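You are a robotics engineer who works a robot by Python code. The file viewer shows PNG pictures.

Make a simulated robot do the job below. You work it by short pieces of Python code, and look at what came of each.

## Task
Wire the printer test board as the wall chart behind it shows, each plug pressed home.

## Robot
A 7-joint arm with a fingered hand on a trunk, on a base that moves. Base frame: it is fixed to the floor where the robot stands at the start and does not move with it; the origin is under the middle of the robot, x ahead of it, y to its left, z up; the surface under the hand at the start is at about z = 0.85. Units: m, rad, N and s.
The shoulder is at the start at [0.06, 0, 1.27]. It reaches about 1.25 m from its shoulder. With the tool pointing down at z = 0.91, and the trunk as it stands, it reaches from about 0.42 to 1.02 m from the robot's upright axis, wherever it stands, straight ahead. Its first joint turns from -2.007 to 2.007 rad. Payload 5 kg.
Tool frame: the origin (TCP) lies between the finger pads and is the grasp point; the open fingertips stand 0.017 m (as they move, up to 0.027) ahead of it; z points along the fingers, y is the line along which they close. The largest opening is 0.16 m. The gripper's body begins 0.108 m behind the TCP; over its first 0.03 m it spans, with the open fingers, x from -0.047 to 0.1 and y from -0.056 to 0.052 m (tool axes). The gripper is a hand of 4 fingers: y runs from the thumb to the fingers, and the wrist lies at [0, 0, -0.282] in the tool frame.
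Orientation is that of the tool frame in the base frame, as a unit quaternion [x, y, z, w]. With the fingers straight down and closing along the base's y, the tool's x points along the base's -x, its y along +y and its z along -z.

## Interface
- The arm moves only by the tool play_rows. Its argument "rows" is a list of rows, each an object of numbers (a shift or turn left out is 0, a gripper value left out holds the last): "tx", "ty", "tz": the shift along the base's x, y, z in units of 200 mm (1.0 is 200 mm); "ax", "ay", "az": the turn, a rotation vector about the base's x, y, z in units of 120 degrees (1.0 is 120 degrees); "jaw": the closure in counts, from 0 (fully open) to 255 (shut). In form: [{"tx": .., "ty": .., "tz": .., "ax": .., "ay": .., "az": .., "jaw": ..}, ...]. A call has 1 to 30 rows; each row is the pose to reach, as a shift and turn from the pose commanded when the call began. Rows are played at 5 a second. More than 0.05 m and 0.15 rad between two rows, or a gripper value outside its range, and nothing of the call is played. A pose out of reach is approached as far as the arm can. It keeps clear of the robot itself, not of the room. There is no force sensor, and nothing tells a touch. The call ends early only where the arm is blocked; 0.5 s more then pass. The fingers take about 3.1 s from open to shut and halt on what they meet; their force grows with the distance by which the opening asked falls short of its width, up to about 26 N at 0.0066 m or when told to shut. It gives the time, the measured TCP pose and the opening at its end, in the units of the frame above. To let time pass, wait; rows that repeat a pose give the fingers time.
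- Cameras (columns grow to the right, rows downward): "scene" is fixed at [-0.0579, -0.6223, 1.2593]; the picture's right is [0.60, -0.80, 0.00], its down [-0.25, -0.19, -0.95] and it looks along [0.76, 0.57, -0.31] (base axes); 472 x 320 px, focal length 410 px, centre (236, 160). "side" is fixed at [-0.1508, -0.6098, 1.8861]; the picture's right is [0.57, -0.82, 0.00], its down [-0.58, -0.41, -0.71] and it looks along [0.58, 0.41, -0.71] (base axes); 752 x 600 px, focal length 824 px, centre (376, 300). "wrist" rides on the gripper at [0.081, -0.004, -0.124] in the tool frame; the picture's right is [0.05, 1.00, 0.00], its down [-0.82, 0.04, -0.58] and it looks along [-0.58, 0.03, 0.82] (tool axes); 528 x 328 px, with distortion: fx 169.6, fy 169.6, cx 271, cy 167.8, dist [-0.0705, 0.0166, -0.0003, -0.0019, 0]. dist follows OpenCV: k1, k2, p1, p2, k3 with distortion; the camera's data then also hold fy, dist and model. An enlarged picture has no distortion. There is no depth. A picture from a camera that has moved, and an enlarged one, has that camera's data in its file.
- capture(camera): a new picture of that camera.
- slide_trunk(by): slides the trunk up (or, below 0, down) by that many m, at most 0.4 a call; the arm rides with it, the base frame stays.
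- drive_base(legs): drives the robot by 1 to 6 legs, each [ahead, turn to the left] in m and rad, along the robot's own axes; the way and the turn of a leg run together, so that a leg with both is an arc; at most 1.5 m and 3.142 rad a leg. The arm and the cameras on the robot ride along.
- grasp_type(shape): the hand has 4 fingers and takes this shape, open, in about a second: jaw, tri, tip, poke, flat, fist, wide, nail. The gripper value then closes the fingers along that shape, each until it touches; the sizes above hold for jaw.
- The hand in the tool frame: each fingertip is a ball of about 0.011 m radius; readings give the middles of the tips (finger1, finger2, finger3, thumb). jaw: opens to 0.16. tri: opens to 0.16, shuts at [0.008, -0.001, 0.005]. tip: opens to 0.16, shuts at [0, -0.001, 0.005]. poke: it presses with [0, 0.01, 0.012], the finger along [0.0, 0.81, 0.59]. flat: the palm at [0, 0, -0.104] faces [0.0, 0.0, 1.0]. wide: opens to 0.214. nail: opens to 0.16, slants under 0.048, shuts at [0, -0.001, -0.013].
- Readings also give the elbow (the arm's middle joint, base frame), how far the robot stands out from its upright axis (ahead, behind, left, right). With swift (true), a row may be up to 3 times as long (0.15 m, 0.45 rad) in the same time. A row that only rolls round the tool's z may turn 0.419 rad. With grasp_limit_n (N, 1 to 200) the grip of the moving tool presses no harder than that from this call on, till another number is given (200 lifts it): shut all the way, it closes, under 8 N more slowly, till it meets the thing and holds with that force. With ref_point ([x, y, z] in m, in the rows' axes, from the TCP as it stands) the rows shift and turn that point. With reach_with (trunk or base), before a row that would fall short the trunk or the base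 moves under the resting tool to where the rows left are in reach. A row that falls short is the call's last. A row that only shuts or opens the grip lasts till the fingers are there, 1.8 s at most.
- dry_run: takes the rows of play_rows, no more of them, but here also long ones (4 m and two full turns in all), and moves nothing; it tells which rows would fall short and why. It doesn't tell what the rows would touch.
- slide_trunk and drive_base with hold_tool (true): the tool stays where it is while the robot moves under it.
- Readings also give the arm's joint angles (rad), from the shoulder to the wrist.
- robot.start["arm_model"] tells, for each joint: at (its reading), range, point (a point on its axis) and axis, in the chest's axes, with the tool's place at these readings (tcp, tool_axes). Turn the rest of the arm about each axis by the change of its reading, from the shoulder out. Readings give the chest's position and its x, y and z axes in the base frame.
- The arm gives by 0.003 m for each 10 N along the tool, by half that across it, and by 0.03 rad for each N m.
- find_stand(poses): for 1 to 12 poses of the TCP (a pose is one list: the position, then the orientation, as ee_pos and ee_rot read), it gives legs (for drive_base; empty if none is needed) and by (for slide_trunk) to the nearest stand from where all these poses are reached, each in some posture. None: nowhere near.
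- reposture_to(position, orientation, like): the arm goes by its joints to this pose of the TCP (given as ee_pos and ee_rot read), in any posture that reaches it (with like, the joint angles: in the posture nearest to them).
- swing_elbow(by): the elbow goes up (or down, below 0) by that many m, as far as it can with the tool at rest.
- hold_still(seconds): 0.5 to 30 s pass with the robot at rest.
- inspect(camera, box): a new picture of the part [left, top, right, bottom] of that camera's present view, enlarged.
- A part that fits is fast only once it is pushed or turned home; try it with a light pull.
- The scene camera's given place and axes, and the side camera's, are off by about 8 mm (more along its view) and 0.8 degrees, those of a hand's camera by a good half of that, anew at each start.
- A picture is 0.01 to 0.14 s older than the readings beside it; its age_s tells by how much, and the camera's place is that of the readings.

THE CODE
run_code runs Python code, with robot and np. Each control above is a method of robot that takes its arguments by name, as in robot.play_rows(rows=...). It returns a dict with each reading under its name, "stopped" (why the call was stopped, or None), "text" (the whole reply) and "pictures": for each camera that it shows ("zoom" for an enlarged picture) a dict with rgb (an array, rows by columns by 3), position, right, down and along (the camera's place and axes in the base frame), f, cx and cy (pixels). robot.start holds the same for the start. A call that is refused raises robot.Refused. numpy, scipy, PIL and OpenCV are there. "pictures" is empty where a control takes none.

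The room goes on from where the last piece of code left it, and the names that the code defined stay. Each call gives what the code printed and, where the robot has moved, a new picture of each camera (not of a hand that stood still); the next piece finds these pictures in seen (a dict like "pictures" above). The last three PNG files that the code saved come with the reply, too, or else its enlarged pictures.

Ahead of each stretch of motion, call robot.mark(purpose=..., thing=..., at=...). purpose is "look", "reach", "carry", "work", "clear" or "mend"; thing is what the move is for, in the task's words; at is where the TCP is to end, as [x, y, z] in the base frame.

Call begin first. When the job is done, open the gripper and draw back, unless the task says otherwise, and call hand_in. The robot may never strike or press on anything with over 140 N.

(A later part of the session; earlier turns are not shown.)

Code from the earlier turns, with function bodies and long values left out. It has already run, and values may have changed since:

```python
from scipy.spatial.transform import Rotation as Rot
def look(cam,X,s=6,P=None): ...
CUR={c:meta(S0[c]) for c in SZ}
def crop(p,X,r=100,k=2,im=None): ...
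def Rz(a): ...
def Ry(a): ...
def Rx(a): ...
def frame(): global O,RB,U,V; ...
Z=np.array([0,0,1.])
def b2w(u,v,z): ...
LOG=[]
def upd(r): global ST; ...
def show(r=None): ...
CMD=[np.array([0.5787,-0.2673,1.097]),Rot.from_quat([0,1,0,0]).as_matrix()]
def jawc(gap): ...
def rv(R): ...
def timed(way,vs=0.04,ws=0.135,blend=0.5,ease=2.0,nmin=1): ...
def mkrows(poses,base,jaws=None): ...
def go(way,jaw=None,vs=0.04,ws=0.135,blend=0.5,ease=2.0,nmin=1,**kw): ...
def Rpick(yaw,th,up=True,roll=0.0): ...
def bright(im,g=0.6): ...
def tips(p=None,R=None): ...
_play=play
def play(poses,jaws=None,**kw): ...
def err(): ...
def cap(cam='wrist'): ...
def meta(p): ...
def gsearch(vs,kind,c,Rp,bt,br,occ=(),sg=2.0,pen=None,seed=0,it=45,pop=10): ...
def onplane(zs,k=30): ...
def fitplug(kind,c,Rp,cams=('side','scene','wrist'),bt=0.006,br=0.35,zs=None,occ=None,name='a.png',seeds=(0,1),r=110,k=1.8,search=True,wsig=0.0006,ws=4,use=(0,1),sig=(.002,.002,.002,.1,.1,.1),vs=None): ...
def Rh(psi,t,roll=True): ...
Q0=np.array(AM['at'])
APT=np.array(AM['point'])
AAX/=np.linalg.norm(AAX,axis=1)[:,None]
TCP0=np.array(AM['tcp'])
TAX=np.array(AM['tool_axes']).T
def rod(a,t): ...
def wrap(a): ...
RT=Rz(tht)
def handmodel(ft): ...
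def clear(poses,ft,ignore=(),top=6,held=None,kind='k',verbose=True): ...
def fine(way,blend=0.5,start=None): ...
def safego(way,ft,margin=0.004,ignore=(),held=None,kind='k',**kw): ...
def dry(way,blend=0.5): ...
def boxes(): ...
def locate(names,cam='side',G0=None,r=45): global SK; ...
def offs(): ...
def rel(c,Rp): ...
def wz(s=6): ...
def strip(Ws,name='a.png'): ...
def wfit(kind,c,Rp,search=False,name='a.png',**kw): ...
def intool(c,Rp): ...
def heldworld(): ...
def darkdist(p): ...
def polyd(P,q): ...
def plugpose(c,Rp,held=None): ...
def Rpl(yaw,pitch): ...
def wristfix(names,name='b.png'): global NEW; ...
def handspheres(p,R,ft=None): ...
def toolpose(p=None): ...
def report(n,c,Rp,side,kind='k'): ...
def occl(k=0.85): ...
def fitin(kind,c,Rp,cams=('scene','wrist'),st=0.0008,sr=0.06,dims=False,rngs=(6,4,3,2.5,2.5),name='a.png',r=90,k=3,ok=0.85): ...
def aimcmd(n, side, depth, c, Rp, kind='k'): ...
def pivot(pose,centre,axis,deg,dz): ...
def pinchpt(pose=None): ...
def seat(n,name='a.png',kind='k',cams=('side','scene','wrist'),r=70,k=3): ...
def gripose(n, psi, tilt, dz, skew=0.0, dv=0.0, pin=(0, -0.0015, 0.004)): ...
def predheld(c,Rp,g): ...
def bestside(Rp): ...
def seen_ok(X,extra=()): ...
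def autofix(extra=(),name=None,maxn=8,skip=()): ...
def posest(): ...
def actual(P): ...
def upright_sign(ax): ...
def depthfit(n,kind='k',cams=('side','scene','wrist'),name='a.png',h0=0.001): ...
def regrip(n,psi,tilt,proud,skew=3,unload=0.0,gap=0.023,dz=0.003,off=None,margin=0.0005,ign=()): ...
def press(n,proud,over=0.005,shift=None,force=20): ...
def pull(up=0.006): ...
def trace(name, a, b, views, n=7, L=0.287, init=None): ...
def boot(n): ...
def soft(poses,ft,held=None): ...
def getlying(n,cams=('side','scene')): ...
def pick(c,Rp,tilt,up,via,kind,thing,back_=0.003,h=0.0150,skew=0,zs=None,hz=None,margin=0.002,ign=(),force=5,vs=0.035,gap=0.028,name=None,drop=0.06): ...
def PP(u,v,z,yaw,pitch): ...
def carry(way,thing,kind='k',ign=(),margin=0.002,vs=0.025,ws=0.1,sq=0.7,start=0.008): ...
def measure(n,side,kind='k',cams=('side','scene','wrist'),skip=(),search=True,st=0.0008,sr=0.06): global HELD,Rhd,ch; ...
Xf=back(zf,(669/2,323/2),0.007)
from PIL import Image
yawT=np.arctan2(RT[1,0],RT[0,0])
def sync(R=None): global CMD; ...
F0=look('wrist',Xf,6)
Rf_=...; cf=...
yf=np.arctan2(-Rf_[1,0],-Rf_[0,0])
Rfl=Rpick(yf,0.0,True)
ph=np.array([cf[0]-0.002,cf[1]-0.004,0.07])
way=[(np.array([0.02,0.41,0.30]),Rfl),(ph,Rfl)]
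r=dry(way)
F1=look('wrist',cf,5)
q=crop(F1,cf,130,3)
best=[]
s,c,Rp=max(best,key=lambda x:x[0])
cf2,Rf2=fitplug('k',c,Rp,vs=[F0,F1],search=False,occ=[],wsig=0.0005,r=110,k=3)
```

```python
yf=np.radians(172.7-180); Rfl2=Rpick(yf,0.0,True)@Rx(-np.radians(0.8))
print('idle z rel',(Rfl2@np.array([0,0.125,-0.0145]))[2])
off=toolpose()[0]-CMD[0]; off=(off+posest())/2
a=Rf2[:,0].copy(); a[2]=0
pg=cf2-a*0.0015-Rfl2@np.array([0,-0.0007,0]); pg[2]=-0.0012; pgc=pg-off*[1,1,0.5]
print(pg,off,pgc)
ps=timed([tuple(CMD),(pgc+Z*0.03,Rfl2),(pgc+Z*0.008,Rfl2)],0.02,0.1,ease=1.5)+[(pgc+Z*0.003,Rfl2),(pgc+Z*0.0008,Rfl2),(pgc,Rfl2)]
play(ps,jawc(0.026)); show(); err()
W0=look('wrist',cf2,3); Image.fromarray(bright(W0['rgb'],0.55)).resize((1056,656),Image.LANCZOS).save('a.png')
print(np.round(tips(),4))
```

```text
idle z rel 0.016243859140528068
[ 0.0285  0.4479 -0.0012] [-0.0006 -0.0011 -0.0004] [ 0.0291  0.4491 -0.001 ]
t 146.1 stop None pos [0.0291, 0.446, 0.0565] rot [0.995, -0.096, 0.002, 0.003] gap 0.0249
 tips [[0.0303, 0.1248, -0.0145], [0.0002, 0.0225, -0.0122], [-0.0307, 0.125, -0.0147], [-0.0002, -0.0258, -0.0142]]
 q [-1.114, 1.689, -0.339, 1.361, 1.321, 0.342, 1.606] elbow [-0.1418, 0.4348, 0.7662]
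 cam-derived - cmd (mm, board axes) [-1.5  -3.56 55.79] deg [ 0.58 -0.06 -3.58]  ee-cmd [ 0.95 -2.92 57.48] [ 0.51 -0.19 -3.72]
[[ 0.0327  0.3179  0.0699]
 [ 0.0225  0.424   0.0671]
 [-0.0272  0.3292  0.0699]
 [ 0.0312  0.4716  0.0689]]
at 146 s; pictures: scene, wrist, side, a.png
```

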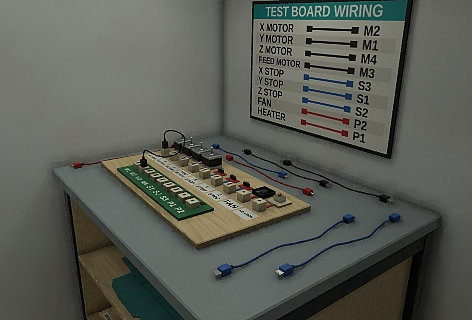

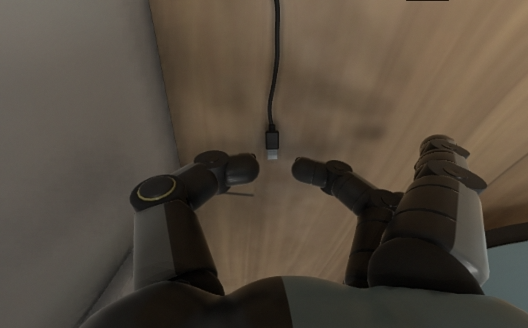

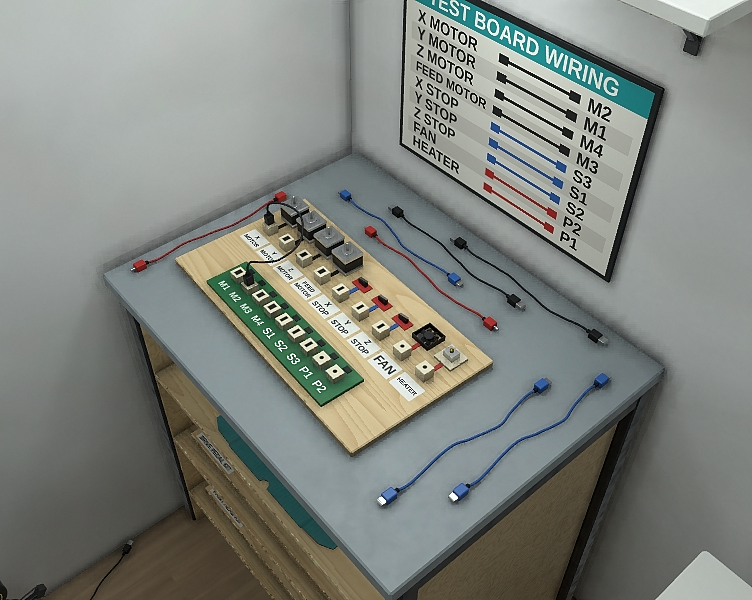

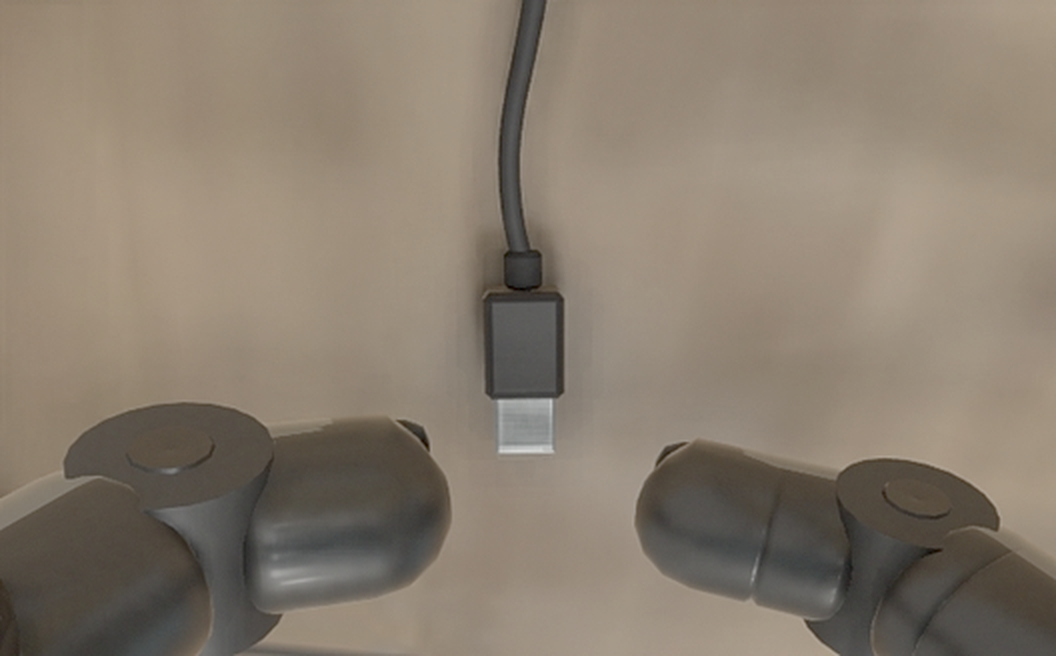

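```python
print(ST['text'])
sync()
for zt in (0.05,0.04,0.02,0.0):
    r=robot.dry_run(rows=mkrows([(np.array([CMD[0][0],CMD[0][1],zt]),CMD[1])],CMD)); print(zt,r['text'])
```

```text
clock: 146.1
ee_pos: [0.0291, 0.446, 0.0565]
ee_rot: [0.995, -0.096, 0.002, 0.003]
finger_gap: 0.0249
shape: nail
fingertips: [[0.0303, 0.1248, -0.0145], [0.0002, 0.0225, -0.0122], [-0.0307, 0.125, -0.0147], [-0.0002, -0.0258, -0.0142]]
joint angles: [-1.114, 1.689, -0.339, 1.361, 1.321, 0.342, 1.606]
elbow: [-0.1418, 0.4348, 0.7662]
out of reach, approached as far as the arm can: row 2 (row 2: the arm would meet the robot's body; short by 0.009 m and 0.017 rad)
joints allow a turn about the tool's z of: [0.0, -0.175]
trunk travel left (down, up): [-0.225, 0.765]
robot x, y, heading: [-0.4362, -0.0015, 0.002]
stands out: [0.568, 0.31, 0.539, 0.35]
chest position: [-0.4335, 0.0012, 0.8678]
chest axes: [[1.0, -0.0023, 0.0], [0.0023, 1.0, -0.0003], [0.0, 0.0003, 1.0]]
base [-0.4362, -0.0015, 0.002] trunk [-0.225, 0.765] ee [0.0291 0.446  0.0565] cam [0.0266 0.4461 0.0548] fk [0.0287 0.447  0.0567] stands [0.568, 0.31, 0.539, 0.35]
0.05 would fall short: row 1 (row 1: the arm would meet the robot's body; short by 0.005 m and 0.0 rad; another posture of the arm reaches the last pose; with reach_with the robot looks for a place from which the rows are in reach)
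fingertips at the last pose, as now bent (base frame): [[0.033, 0.317, 0.065], [0.023, 0.423, 0.062], [-0.026, 0.328, 0.065], [0.032, 0.471, 0.064]]
0.04 would fall short: row 1 (row 1: the arm would meet the robot's body; short by 0.016 m and 0.0 rad; another posture of the arm reaches the last pose; with reach_with the robot looks for a place from which the rows are in reach)
fingertips at the last pose, as now bent (base frame): [[0.033, 0.317, 0.055], [0.023, 0.423, 0.052], [-0.026, 0.328, 0.055], [0.032, 0.471, 0.054]]
0.02 would fall short: row 1 (row 1: the arm would meet the robot's body; short by 0.035 m and 0.0 rad; another posture of the arm reaches the last pose; with reach_with the robot looks for a place from which the rows are in reach)
fingertips at the last pose, as now bent (base frame): [[0.033, 0.317, 0.035], [0.023, 0.423, 0.032], [-0.026, 0.328, 0.035], [0.032, 0.471, 0.034]]
0.0 would fall short: row 1 (row 1: the arm would meet the robot's body; short by 0.055 m and 0.0 rad; another posture of the arm reaches the last pose; with reach_with the robot looks for a place from which the rows are in reach)
fingertips at the last pose, as now bent (base frame): [[0.033, 0.317, 0.015], [0.023, 0.423, 0.012], [-0.026, 0.328, 0.015], [0.032, 0.471, 0.014]]
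at 146 s; pictures: scene, wrist, side
```

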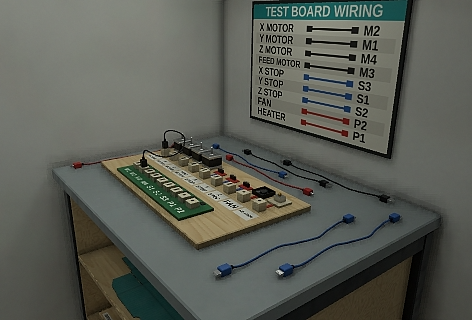

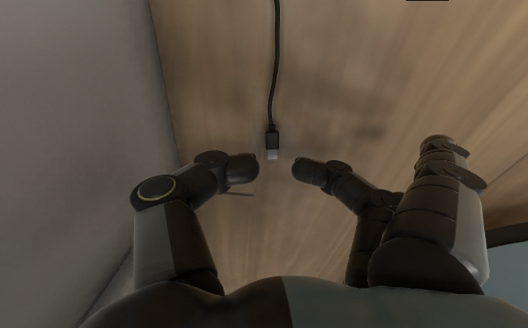

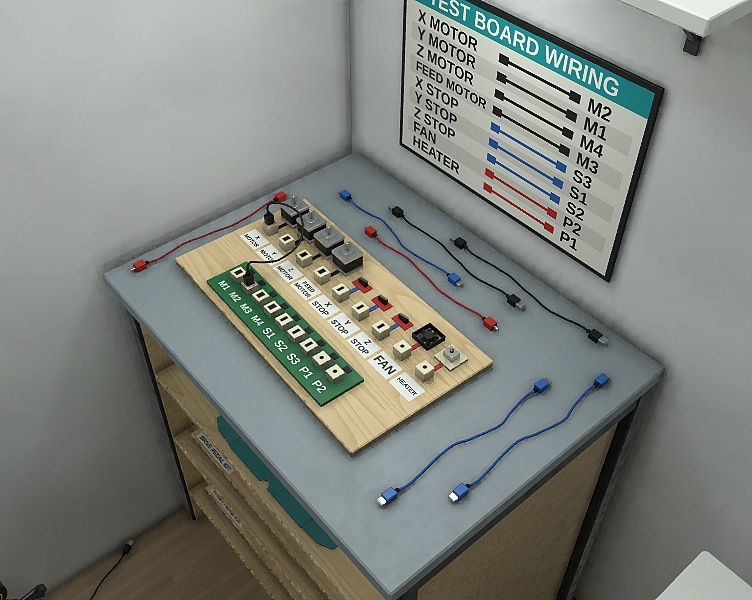

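```python
def play(poses,jaws=None,**kw):
    r=_play(poses,jaws,**kw)
    if 'out of reach' in r['text']: print('FELL SHORT',[l for l in r['text'].split('\n') if 'out of reach' in l]); sync(); r['stopped']=r['stopped'] or 'short'
    cap(); LOG[-1]['wr']=CUR['wrist']; return r
r=upd(robot.slide_trunk(by=-0.12,hold_tool=True)); show(); sync()
F2=look('wrist',cf2,5)
cf3,Rf3=fitplug('k',cf2,Rf2,vs=[F2],search=False,occ=[],wsig=1e-5,r=110,k=3,sig=(.002,.002,.0004,.03,.03,.05)); print(cf3,cf2)
Rfl2=Rpick(yf,0.0,True)@Rx(-np.radians(0.8))
pg=cf3-a*0.0015-Rfl2@np.array([0,-0.0007,0]); pg[2]=-0.001
r=dry([(pg+Z*0.03,Rfl2),(pg-Z*0.004,Rfl2)]); print(r['text'])
```

```text
t 148.6 stop None pos [0.0289, 0.4455, 0.0565] rot [0.995, -0.096, 0.002, 0.003] gap 0.0249
 tips [[0.0303, 0.1248, -0.0145], [0.0002, 0.0225, -0.0122], [-0.0307, 0.125, -0.0147], [-0.0002, -0.0258, -0.0142]]
 q [-1.117, 1.454, -0.33, 1.609, 1.311, 0.333, 1.541] elbow [-0.1379, 0.4443, 0.7678]
base [-0.4362, -0.0015, 0.002] trunk [-0.105, 0.885] ee [0.0289 0.4455 0.0565] cam [0.0267 0.4464 0.0553] fk [0.0288 0.4439 0.0558] stands [0.568, 0.31, 0.543, 0.35]
uvz [-0.62    0.2182  0.0072] yaw(board),pitch,roll [-170.6  -10.    -0.8] low -0.0010 wcam [ 0. -0.  0.] sd [0.23 0.11 0.38] [1.2 1.  0.3] [(131, 0.64)] 1s
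[0.0264 0.4499 0.0072] [0.0271 0.4488 0.007 ]
  dry 2 rows: every row is in reach
every row is in reach
fingertips at the last pose, as now bent (base frame): [[0.041, 0.321, 0.012], [0.025, 0.426, 0.007], [-0.018, 0.329, 0.012], [0.031, 0.475, 0.009]]
at 149 s; pictures: scene, wrist, side, a.png
```

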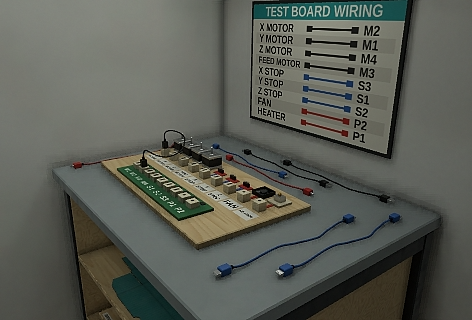

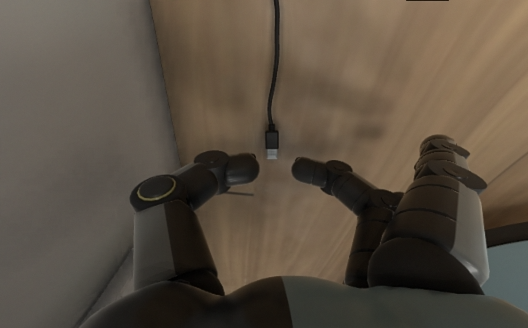

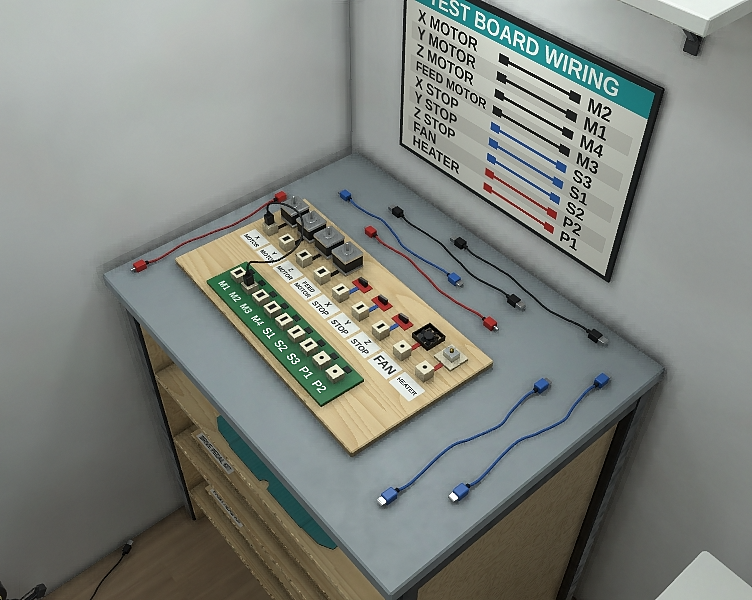

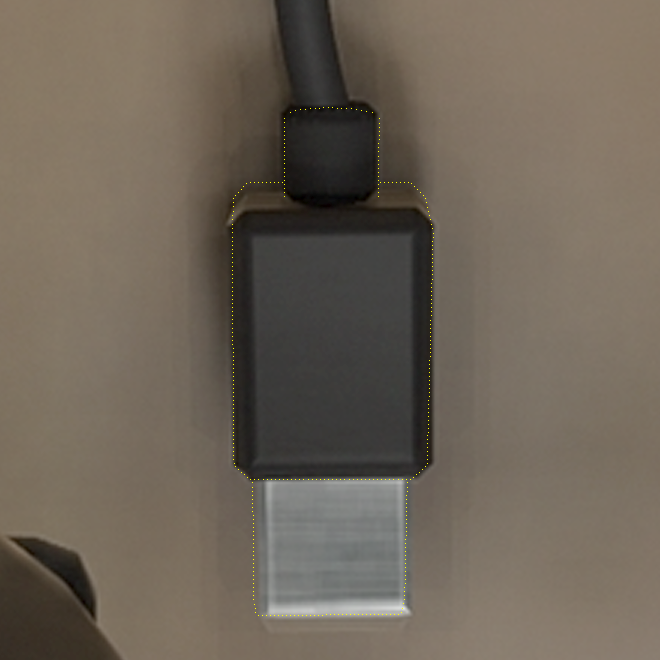

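```python
off=(toolpose()[0]-CMD[0]); pg=cf3-a*0.0005-Rfl2@np.array([0,-0.0007,0]); pg[2]=-0.001; pgc=pg-off*[1,1,0.0]
ps=timed([tuple(CMD),(pgc+Z*0.03,Rfl2),(pgc+Z*0.008,Rfl2)],0.02,0.1,ease=1.5)+[(pgc+Z*0.003,Rfl2),(pgc+Z*0.0008,Rfl2),(pgc,Rfl2)]
play(ps,jawc(0.026)); show(); err()
W0=look('wrist',cf2,3); Image.fromarray(bright(W0['rgb'],0.55)).resize((1056,656),Image.LANCZOS).save('a.png')
print(np.round(tips(),4))
```

```text
t 150.3 stop None pos [0.0274, 0.4501, -0.0007] rot [0.998, -0.064, -0.002, 0.006] gap 0.0249
 tips [[0.0303, 0.1248, -0.0145], [0.0002, 0.0225, -0.0122], [-0.0307, 0.125, -0.0147], [-0.0002, -0.0258, -0.0142]]
 q [-1.114, 1.567, -0.328, 1.484, 1.269, 0.342, 1.553] elbow [-0.1393, 0.4433, 0.7126]
 cam-derived - cmd (mm, board axes) [-1.53 -0.88 -0.76] deg [-0.09  0.24  0.1 ]  ee-cmd [-0.9   1.24  0.3 ] [ 0.07  0.2  -0.04]
[[ 0.0407  0.3209  0.0145]
 [ 0.0236  0.4261  0.0108]
 [-0.0199  0.3283  0.0149]
 [ 0.0293  0.4741  0.0121]]
at 150 s; pictures: scene, wrist, side, a.png
```

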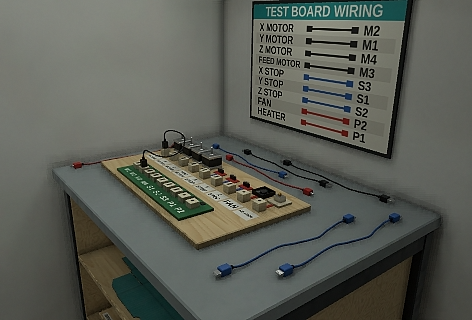

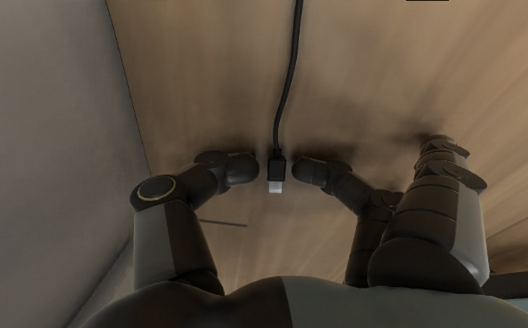

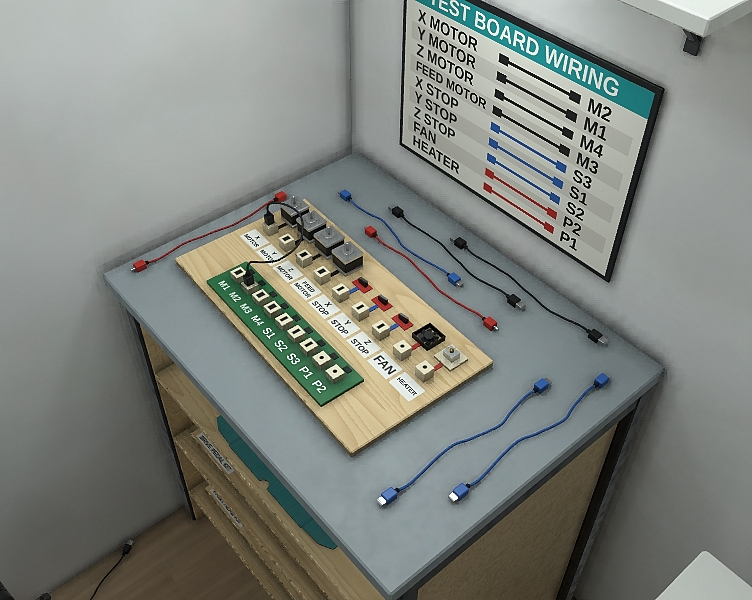

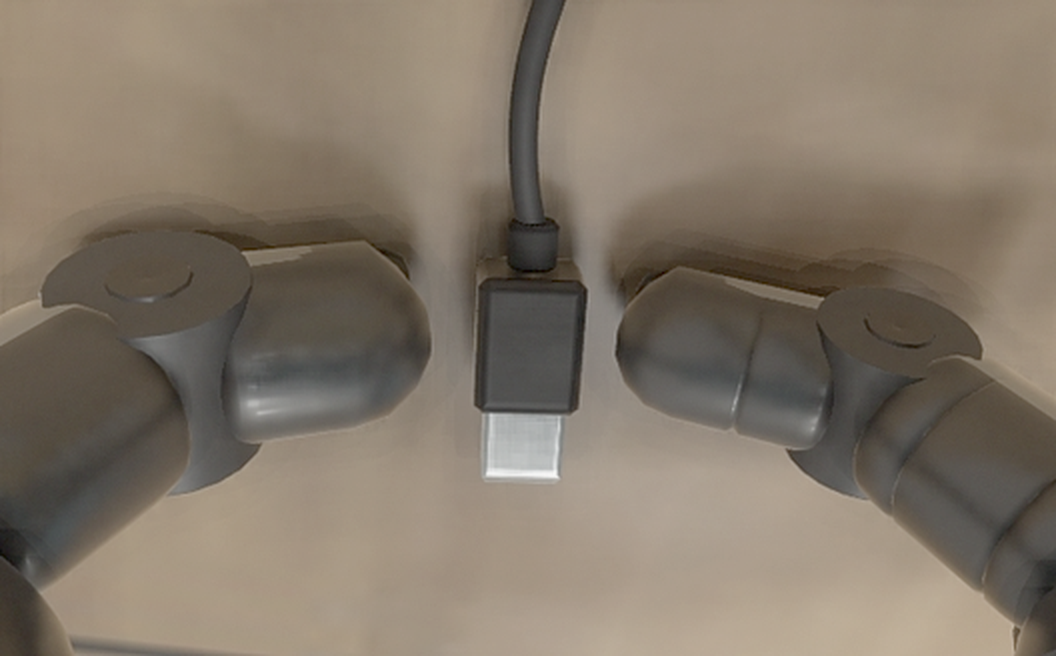

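```python
p0=CMD[0]-Z*0.0006; R0=CMD[1]
play([(p0,R0)],jawc(0.026))
play([(p0,R0)],255,grasp_limit_n=5); show()
W1=look('wrist',cf2,3)
play([(p0+Z*0.008*k,R0) for k in (0.5,1.3,2.3,3.3,4)]); show()
W2=look('wrist',CMD[0]+Z*0.01,3)
Image.fromarray(np.vstack([bright(W1['rgb'],0.55),bright(W2['rgb'],0.55)])).resize((1056,1312),Image.LANCZOS).save('a.png')
```

```text
t 152.1 stop None pos [0.0282, 0.4472, 0.0002] rot [0.998, -0.064, -0.002, 0.01] gap 0.0118
 tips [[0.0297, 0.1149, -0.0063], [0.0, 0.0148, -0.0123], [-0.0298, 0.1145, -0.0067], [-0.0003, -0.019, -0.0135]]
 q [-1.119, 1.567, -0.333, 1.484, 1.264, 0.347, 1.562] elbow [-0.1416, 0.4451, 0.7136]
t 153.6 stop None pos [0.029, 0.4477, 0.031] rot [0.998, -0.065, -0.002, 0.006] gap 0.0115
 tips [[0.0298, 0.0998, 0.0017], [0.0, 0.0148, -0.0123], [-0.0297, 0.1, 0.0011], [-0.0003, -0.019, -0.0135]]
 q [-1.122, 1.504, -0.337, 1.552, 1.279, 0.349, 1.529] elbow [-0.1422, 0.4479, 0.7391]
at 154 s; pictures: scene, wrist, side, a.png
```

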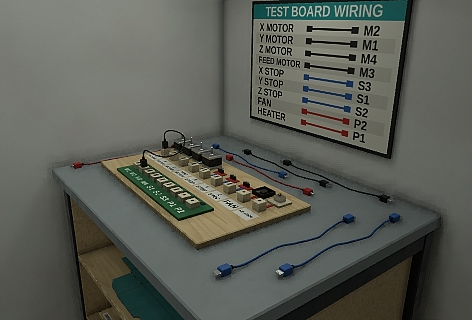

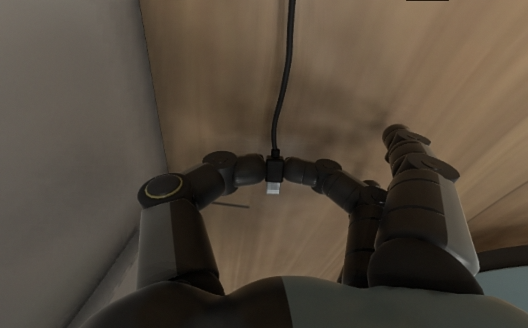

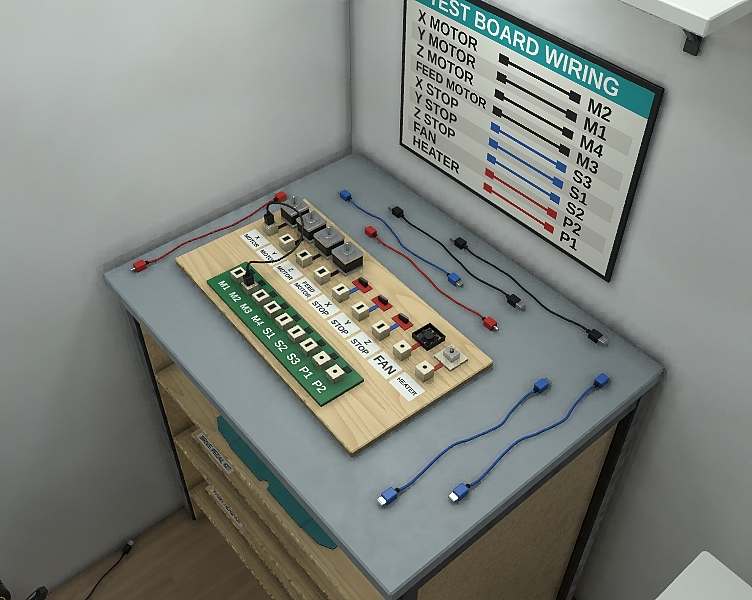

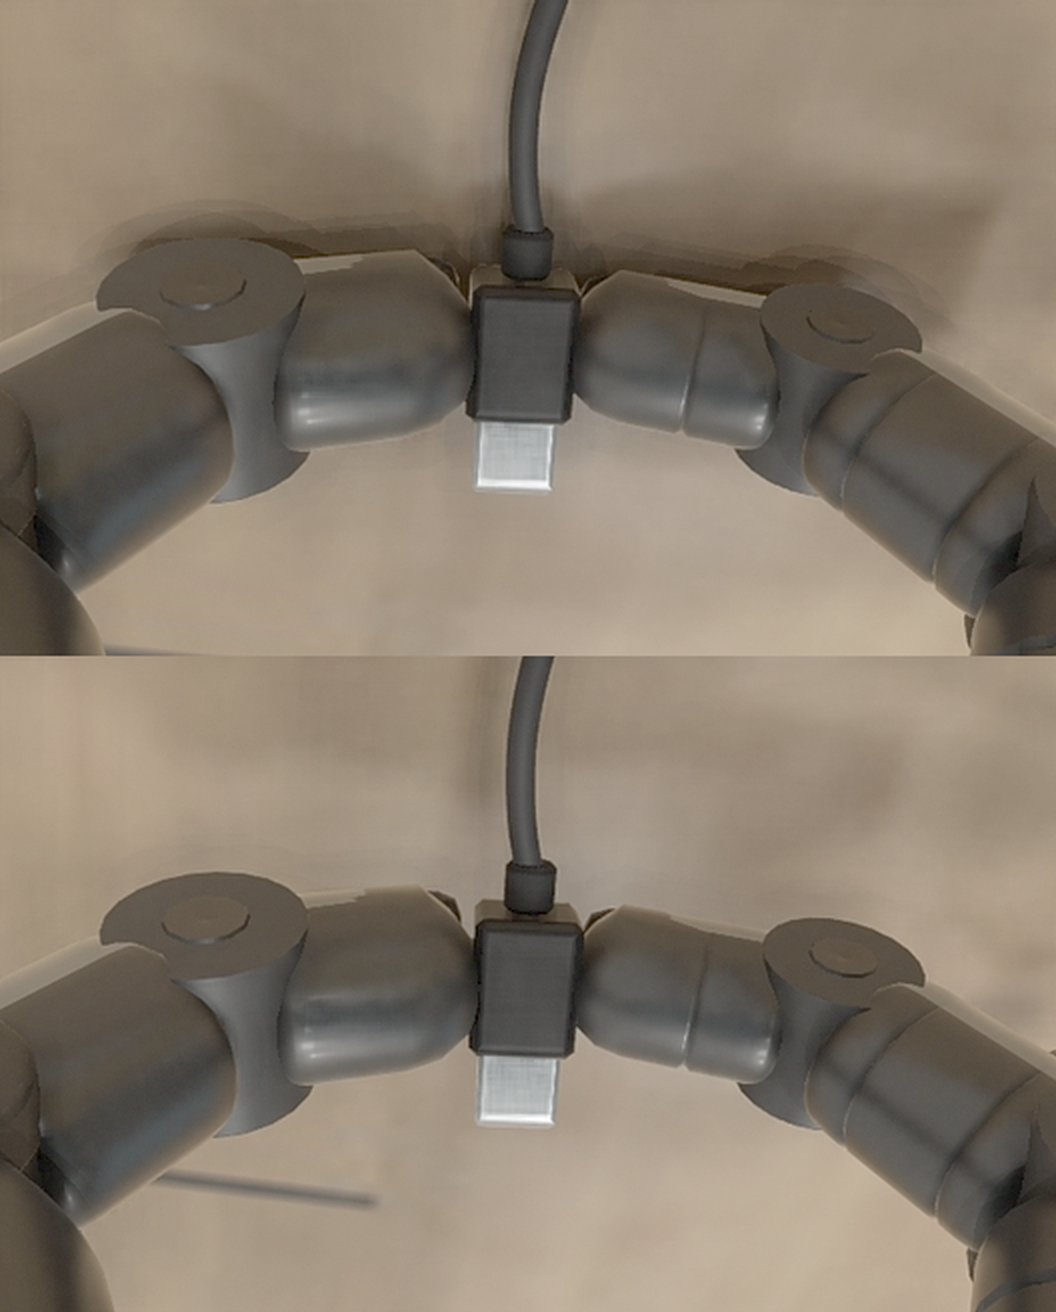

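```python
pt_,Rt_=toolpose(); c0=pt_+Rt_@np.array([0,-0.0012,-0.009]); best=[]
Wv=look('wrist',c0,5)
for pit in (0,-10,-20):
    R0=Rt_@np.c_[[-1,0,0],[0,1,0],[0,0,-1]]@Ry(np.radians(pit))
    c,Rp,s=gsearch([Wv],'k',c0,R0,(0.004,0.004,0.005),(0.08,0.12,0.08),occl(),seed=0); best.append((s,c,Rp)); print(pit,round(s,3),intool(c,Rp)[0].round(4),Rot.from_matrix(Rp).as_euler('ZYX',degrees=True).round(1))
s,c,Rp=max(best,key=lambda x:x[0]); ch,Rhd=fitplug('k',c,Rp,vs=[Wv],search=False,occ=occl(),wsig=1e-5,r=130,k=3); rel(ch,Rhd); HELD=intool(ch,Rhd)
```

```text
0 0.541 [-0.0011 -0.0014 -0.0094] [174.2   1.4  -0.6]
-10 0.625 [-0.0007 -0.0016 -0.0099] [171.6 -14.3  -0.7]
-20 0.608 [-0.001  -0.0015 -0.0092] [173.7 -14.8  -0.6]
uvz [-0.6189  0.2176  0.0382] yaw(board),pitch,roll [-171.8  -15.2   -1.1] low 0.0293 wcam [ 0.  0. -0.] sd [0.31 0.05 0.38] [0.8 0.6 0.3] [(160, 0.62)] 1s
  finger, thumb in plug frame [-0.7 16.3  4.2] [  0.8 -17.5   3.9]
at 154 s; pictures: a.png
```

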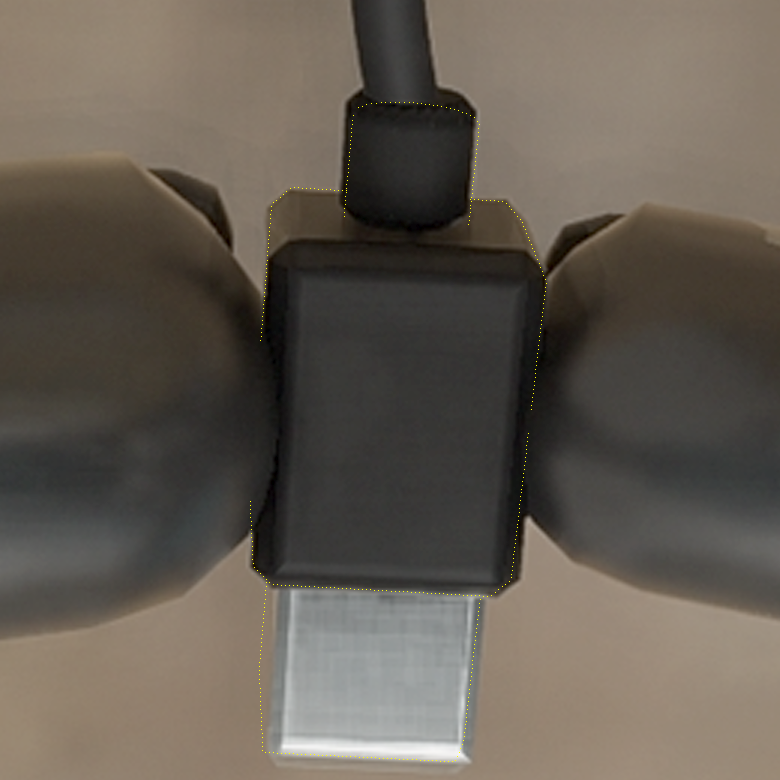

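```python
print(O,RB[:,0],ST['chest position'])
def fk2(q,base,full=False):
    R=Rz(base[2]); t=np.array([base[0],base[1],base[3]]); P=[];A=[]
    for i in range(7):
        P.append(R@APT[i]+t); A.append(R@AAX[i]); Ri=rod(AAX[i],q[i]-Q0[i]); t=t+R@(APT[i]-Ri@APT[i]); R=R@Ri
    p=R@TCP0+t; Rt=R@TAX
    return (p,Rt,np.array(P),np.array(A)) if full else (p,Rt)
def ik2(p,R,q,base,q3):
    q=np.array(q,float)
    for _ in range(60):
        pp,Rt,P,A=fk2(q,base,True); e=np.r_[p-pp,0.3*rv(R@Rt.T),0.1*(q3-q[2])]
        if np.linalg.norm(e)<1e-5: break
        J=np.vstack([np.cross(A,pp-P).T,0.3*A.T,0.1*np.eye(7)[2]]); dq=np.linalg.solve(J.T@J+1e-5*np.eye(7),J.T@e); q+=dq*min(1,0.4/abs(dq).max())
    return q,np.linalg.norm(e[:6])
def table_(poses,base,q3s=(-1.2,-0.8,-0.4,0,0.4,0.8)):
    for nm,(p,R) in poses.items():
        s=''
        for q3 in q3s:
            w=p-R[:,2]*0.282-[base[0],base[1],0]; q,e=ik2(p,R,[-np.arctan2(w[1],w[0]-0.06)+base[2]+q3*0.8,0.8,q3,2.0,0.1,0.6,0],base,q3); q[4:]=wrap(q[4:])
            if q[5]<0: q[4]=wrap(q[4]+np.pi); q[5]=-q[5]; q[6]=wrap(q[6]+np.pi)
            el=fk2(q,base,True)[2][3]; s+=' |%4.1f %4.1f %3.1f %5.2f V%.2f%s'%(q[3],q[4],q[5],q[6],(RT.T@el)[1],'!' if e>1e-3 else ' ')
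        print('%-6s'%nm+s)
PS=dict(lay=(b2w(-0.12,0.2,0.86),Rh(-90,0)),pick1=(b2w(-0.12,0.2,0.865),Rh(-90,-48)),M1=(b2w(0,0.144,0.91),Rh(-90,20)),pick2=(b2w(-0.12,-0.08,0.865),Rh(-90,55)),YM=(b2w(0.117,0.168,0.91),Rh(90,-15)),S1=(b2w(0,0,0.91),Rh(-90,25)),P2=(b2w(0,-0.144,0.91),Rh(-90,25)),S1m=(b2w(0,0,0.91),Rh(-90,-25)),B1b=(b2w(0.254,-0.349,0.865),Rh(0,50)),K4b=(b2w(0.405,-0.33,0.865),Rh(0,10)))
for base in [(0,0,0,1.27),(-0.08,0,0,1.27),(-0.08,0.14,0,1.27),(-0.08,-0.12,0,1.27)]:
    print(base,'q3=-1.2..0.8: q4 q5 q6 q7 elbowVt'); table_(PS,base)
```

```text
[0.5534 0.057  0.    ] [ 0.9547 -0.2975 -0.    ] [-0.4335, 0.0013, 0.75]
(0, 0, 0, 1.27) q3=-1.2..0.8: q4 q5 q6 q7 elbowVt
lay    | 2.1  1.6 1.2  2.83 V0.51  | 2.1  1.4 0.7  2.87 V0.46  | 2.1  1.0 0.4  3.11 V0.38  | 2.1  0.2 0.2 -2.43 V0.30  | 2.1 -0.9 0.4 -1.52 V0.21  | 2.1 -1.3 0.7 -1.20 V0.11 
pick1  | 2.3  2.8 2.1  2.67 V0.47  | 2.3  2.3 1.6  1.94 V0.47  | 2.3  2.2 1.2  1.64 V0.35  | 2.3  2.1 0.9  1.41 V0.21  | 2.3  2.2 0.6  1.10 V0.06  | 2.3  2.9 0.3  0.17 V-0.13 
M1     | 1.8  1.1 1.2  3.08 V0.50  | 1.8  0.6 0.9 -2.89 V0.44  | 1.8  0.1 0.7 -2.49 V0.36  | 1.8 -0.3 0.8 -2.11 V0.28  | 1.8 -0.7 0.9 -1.81 V0.19  | 1.8 -1.0 1.1 -1.58 V0.10 
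pick2  | 2.1  1.0 1.2  3.08 V0.49  | 2.1  0.4 0.8 -2.63 V0.50  | 2.1 -0.3 0.8 -2.01 V0.42  | 2.1 -0.7 1.0 -1.60 V0.32  | 2.1 -1.0 1.2 -1.35 V0.20  | 2.1 -1.3 1.6 -1.16 V0.05 
YM     | 1.6  1.1 1.1 -0.08 V0.49  | 1.6  0.7 0.8  0.19 V0.42  | 1.6  0.1 0.7  0.57 V0.34  | 1.6 -0.4 0.7  0.94 V0.26  | 1.6 -0.8 0.9  1.23 V0.18  | 1.6 -1.1 1.1  1.43 V0.09 
S1     | 2.0  1.1 1.0  2.87 V0.50  | 2.0  0.5 0.7 -3.00 V0.41  | 2.0 -0.1 0.6 -2.47 V0.31  | 2.0 -0.5 0.7 -2.05 V0.22  | 2.0 -0.9 0.9 -1.76 V0.12  | 2.0 -1.2 1.1 -1.56 V0.01 
P2     | 2.2  1.2 0.9  2.51 V0.47  | 2.2  0.6 0.5  3.01 V0.36  | 2.2 -0.3 0.4 -2.50 V0.24  | 2.2 -0.8 0.6 -2.01 V0.13  | 2.2 -1.1 0.8 -1.76 V0.02  | 2.2 -1.3 1.1 -1.62 V-0.11 
S1m    | 2.3  1.8 1.6  2.01 V0.44  | 2.3  1.6 1.1  1.93 V0.31  | 2.3  1.5 0.7  1.94 V0.18  | 2.3  1.3 0.5  2.02 V0.06  | 2.3  0.9 0.2  2.39 V-0.05  | 2.3 -0.9 0.2 -2.20 V-0.19 
B1b    | 2.1  2.8 1.3 -0.07 V0.30  | 2.1  2.8 1.1 -0.69 V0.18  | 2.1  2.8 0.9 -1.17 V0.02  | 2.1  2.9 0.8 -1.60 V-0.12  | 2.1  3.1 0.8 -2.07 V-0.26  | 2.1 -3.0 0.8 -2.66 V-0.39 
K4b    | 1.3  1.5 1.1  0.74 V0.16  | 1.3  1.1 0.8  0.84 V0.10  | 1.3  0.6 0.6  1.09 V0.02  | 1.3 -0.0 0.6  1.47 V-0.07  | 1.3 -0.6 0.7  1.83 V-0.16  | 1.3 -1.1 0.8  2.06 V-0.24 
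(-0.08, 0, 0, 1.27) q3=-1.2..0.8: q4 q5 q6 q7 elbowVt
lay    | 1.9  1.6 1.2  2.87 V0.49  | 1.9  1.2 0.8  2.96 V0.43  | 1.9  0.8 0.5 -3.04 V0.35  | 1.9  0.1 0.4 -2.44 V0.27  | 1.9 -0.7 0.5 -1.79 V0.18  | 1.9 -1.2 0.7 -1.43 V0.08 
pick1  | 2.2  2.6 2.0  2.49 V0.47  | 2.2  2.2 1.5  2.01 V0.43  | 2.2  2.0 1.2  1.78 V0.31  | 2.2  2.0 0.8  1.60 V0.17  | 2.2  2.0 0.5  1.38 V0.03  | 2.2  2.7 0.2  0.49 V-0.13 
M1     | 1.6  1.0 1.2 -3.14 V0.47  | 1.6  0.6 1.0 -2.86 V0.41  | 1.6  0.1 0.9 -2.52 V0.34  | 1.6 -0.3 0.9 -2.20 V0.26  | 1.6 -0.7 1.0 -1.93 V0.17  | 1.6 -1.0 1.2 -1.72 V0.08 
pick2  | 1.9  0.9 1.2 -3.11 V0.48  | 1.9  0.3 0.9 -2.58 V0.47  | 1.9 -0.3 0.9 -2.07 V0.38  | 1.9 -0.7 1.1 -1.72 V0.28  | 1.9 -1.0 1.3 -1.49 V0.16  | 1.9 -1.3 1.7 -1.33 V0.03 
YM     | 1.4  1.1 1.2  0.01 V0.44  | 1.4  0.6 0.9  0.24 V0.39  | 1.4  0.1 0.9  0.54 V0.32  | 1.4 -0.3 0.9  0.85 V0.24  | 1.4 -0.7 1.0  1.10 V0.16  | 1.4 -1.1 1.2  1.28 V0.08 
S1     | 1.8  1.0 1.1  2.95 V0.46  | 1.8  0.5 0.8 -2.97 V0.39  | 1.8 -0.0 0.7 -2.53 V0.29  | 1.8 -0.5 0.8 -2.16 V0.20  | 1.8 -0.8 1.0 -1.90 V0.10  | 1.8 -1.1 1.2 -1.71 V-0.01 
P2     | 2.0  1.1 0.9  2.64 V0.44  | 2.0  0.5 0.6  3.09 V0.33  | 2.0 -0.2 0.5 -2.60 V0.22  | 2.0 -0.7 0.7 -2.17 V0.11  | 2.0 -1.0 0.9 -1.92 V0.00  | 2.0 -1.3 1.1 -1.76 V-0.12 
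S1m    | 2.1  1.8 1.5  2.14 V0.40  | 2.1  1.5 1.1  2.10 V0.29  | 2.1  1.3 0.7  2.15 V0.16  | 2.1  1.1 0.5  2.31 V0.05  | 2.1  0.5 0.3  2.78 V-0.06  | 2.1 -0.7 0.3 -2.44 V-0.19 
B1b    | 1.9  2.8 1.1 -0.05 V0.27  | 1.9  2.7 0.9 -0.61 V0.16  | 1.9  2.8 0.8 -1.10 V0.02  | 1.9  3.0 0.7 -1.57 V-0.11  | 1.9 -3.1 0.7 -2.09 V-0.24  | 1.9 -2.9 0.7 -2.68 V-0.37 
K4b    | 0.9  1.4 1.1  0.99 V0.08  | 0.9  1.0 0.9  1.08 V0.04  | 0.9  0.5 0.8  1.26 V-0.01  | 0.9 -0.0 0.8  1.50 V-0.08  | 0.9 -0.6 0.8  1.74 V-0.14  | 0.9 -1.0 1.0  1.90 V-0.20 
(-0.08, 0.14, 0, 1.27) q3=-1.2..0.8: q4 q5 q6 q7 elbowVt
lay    | 2.1  1.6 1.2  2.57 V0.62  | 2.1  1.3 0.7  2.63 V0.53  | 2.1  0.9 0.4  2.91 V0.43  | 2.1  0.1 0.3 -2.67 V0.32  | 2.1 -0.8 0.4 -1.88 V0.22  | 2.1 -1.3 0.7 -1.54 V0.10 
pick1  | 2.2  2.4 2.1  2.20 V0.57  | 2.2  2.0 1.6  1.81 V0.48  | 2.2  1.8 1.2  1.67 V0.33  | 2.2  1.7 0.8  1.59 V0.19  | 2.2  1.6 0.5  1.56 V0.04  | 2.2  0.8 0.1  2.16 V-0.12 
M1     | 1.8  1.1 1.1  2.90 V0.58  | 1.8  0.6 0.8 -3.06 V0.51  | 1.8  0.1 0.7 -2.66 V0.41  | 1.8 -0.4 0.8 -2.29 V0.32  | 1.8 -0.8 0.9 -2.01 V0.22  | 1.8 -1.1 1.2 -1.81 V0.12 
pick2  | 2.0  1.0 1.0  2.95 V0.60  | 2.0  0.1 0.6 -2.64 V0.56  | 2.0 -0.6 0.7 -1.99 V0.45  | 2.0 -1.0 1.0 -1.67 V0.32  | 2.0 -1.3 1.3 -1.51 V0.18  | 2.0 -1.5 1.7 -1.42 V0.03 
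YM     | 1.5  1.1 1.1 -0.22 V0.55  | 1.5  0.6 0.8  0.03 V0.48  | 1.5  0.1 0.7  0.38 V0.39  | 1.5 -0.4 0.8  0.73 V0.30  | 1.5 -0.8 0.9  1.00 V0.21  | 1.5 -1.2 1.1  1.18 V0.12 
S1     | 1.9  1.1 1.0  2.70 V0.56  | 1.9  0.5 0.7  3.12 V0.46  | 1.9 -0.1 0.6 -2.64 V0.35  | 1.9 -0.6 0.7 -2.25 V0.25  | 1.9 -1.0 0.9 -2.00 V0.14  | 1.9 -1.3 1.2 -1.83 V0.02 
P2     | 2.0  1.2 0.9  2.40 V0.50  | 2.0  0.5 0.5  2.88 V0.39  | 2.0 -0.3 0.5 -2.73 V0.27  | 2.0 -0.8 0.6 -2.29 V0.16  | 2.0 -1.1 0.8 -2.07 V0.04  | 2.0 -1.4 1.1 -1.95 V-0.08 
S1m    | 2.0  1.7 1.6  1.98 V0.45  | 2.0  1.4 1.1  1.99 V0.33  | 2.0  1.2 0.8  2.10 V0.21  | 2.0  0.8 0.6  2.31 V0.09  | 2.0  0.3 0.4  2.76 V-0.02  | 2.0 -0.5 0.5 -2.80 V-0.14 
B1b    | 1.7  2.7 1.1 -0.14 V0.27  | 1.7  2.6 0.9 -0.57 V0.18  | 1.7  2.6 0.7 -0.97 V0.06  | 1.7  2.7 0.6 -1.41 V-0.06  | 1.7  3.0 0.5 -2.00 V-0.17  | 1.7 -2.9 0.5 -2.80 V-0.27 
K4b    | 0.2  1.2 1.2  1.23 V-0.00  | 0.2  0.8 1.2  1.25 V-0.00  | 0.2  0.4 1.2  1.29 V-0.01  | 0.2 -0.0 1.1  1.34 V-0.01  | 0.2 -0.4 1.2  1.39 V-0.01  | 0.2 -0.8 1.2  1.43 V-0.02 
(-0.08, -0.12, 0, 1.27) q3=-1.2..0.8: q4 q5 q6 q7 elbowVt
lay    | 1.8  1.5 1.2  3.14 V0.38  | 1.8  1.2 0.8 -3.04 V0.34  | 1.8  0.7 0.6 -2.76 V0.28  | 1.8  0.1 0.5 -2.27 V0.21  | 1.8 -0.6 0.6 -1.74 V0.14  | 1.8 -1.1 0.8 -1.40 V0.06 
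pick1  | 2.1  2.6 1.8  2.66 V0.37  | 2.1  2.3 1.4  2.19 V0.35  | 2.1  2.2 1.1  1.92 V0.25  | 2.1  2.2 0.8  1.68 V0.15  | 2.1  2.3 0.5  1.36 V0.03  | 2.1  2.9 0.3  0.46 V-0.12 
M1     | 1.4  1.0 1.3 -2.93 V0.37  | 1.4  0.6 1.1 -2.70 V0.32  | 1.4  0.2 1.0 -2.41 V0.26  | 1.4 -0.2 1.0 -2.13 V0.20  | 1.4 -0.6 1.1 -1.88 V0.13  | 1.4 -1.0 1.3 -1.68 V0.06 
pick2  | 1.8  0.8 1.4 -2.93 V0.37  | 1.8  0.3 1.1 -2.51 V0.37  | 1.8 -0.2 1.1 -2.10 V0.31  | 1.8 -0.5 1.2 -1.77 V0.23  | 1.8 -0.8 1.4 -1.51 V0.13  | 1.8 -1.1 1.7 -1.31 V0.03 
YM     | 1.2  1.0 1.3  0.23 V0.34  | 1.2  0.6 1.1  0.42 V0.30  | 1.2  0.2 1.0  0.67 V0.25  | 1.2 -0.3 1.0  0.93 V0.19  | 1.2 -0.7 1.1  1.15 V0.12  | 1.2 -1.0 1.3  1.31 V0.06 
S1     | 1.7  1.0 1.2 -3.13 V0.37  | 1.7  0.5 0.9 -2.81 V0.31  | 1.7  0.0 0.8 -2.44 V0.23  | 1.7 -0.4 0.9 -2.11 V0.14  | 1.7 -0.7 1.0 -1.84 V0.06  | 1.7 -1.1 1.3 -1.64 V-0.03 
P2     | 2.0  1.1 1.0  2.87 V0.35  | 2.0  0.5 0.7 -3.01 V0.27  | 2.0 -0.1 0.6 -2.51 V0.17  | 2.0 -0.5 0.7 -2.11 V0.07  | 2.0 -0.9 0.9 -1.84 V-0.03  | 2.0 -1.2 1.2 -1.64 V-0.14 
S1m    | 2.1  1.9 1.5  2.34 V0.34  | 2.1  1.6 1.0  2.25 V0.23  | 2.1  1.5 0.7  2.26 V0.12  | 2.1  1.2 0.4  2.36 V0.01  | 2.1  0.7 0.2  2.83 V-0.09  | 2.1 -0.9 0.3 -2.04 V-0.22 
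B1b    | 2.0  2.8 1.0  0.10 V0.25  | 2.0  2.9 0.8 -0.59 V0.15  | 2.0  3.1 0.8 -1.14 V0.00  | 2.0 -3.1 0.8 -1.62 V-0.14  | 2.0 -2.9 0.8 -2.08 V-0.28  | 2.0 -2.8 0.9 -2.59 V-0.42 
K4b    | 1.1  1.4 1.1  1.01 V0.07  | 1.1  1.0 0.9  1.11 V0.02  | 1.1  0.5 0.7  1.35 V-0.05  | 1.1 -0.1 0.7  1.67 V-0.13  | 1.1 -0.6 0.7  1.97 V-0.21  | 1.1 -1.1 0.9  2.16 V-0.28
at 154 s; pictures: none, as the robot has not moved
```

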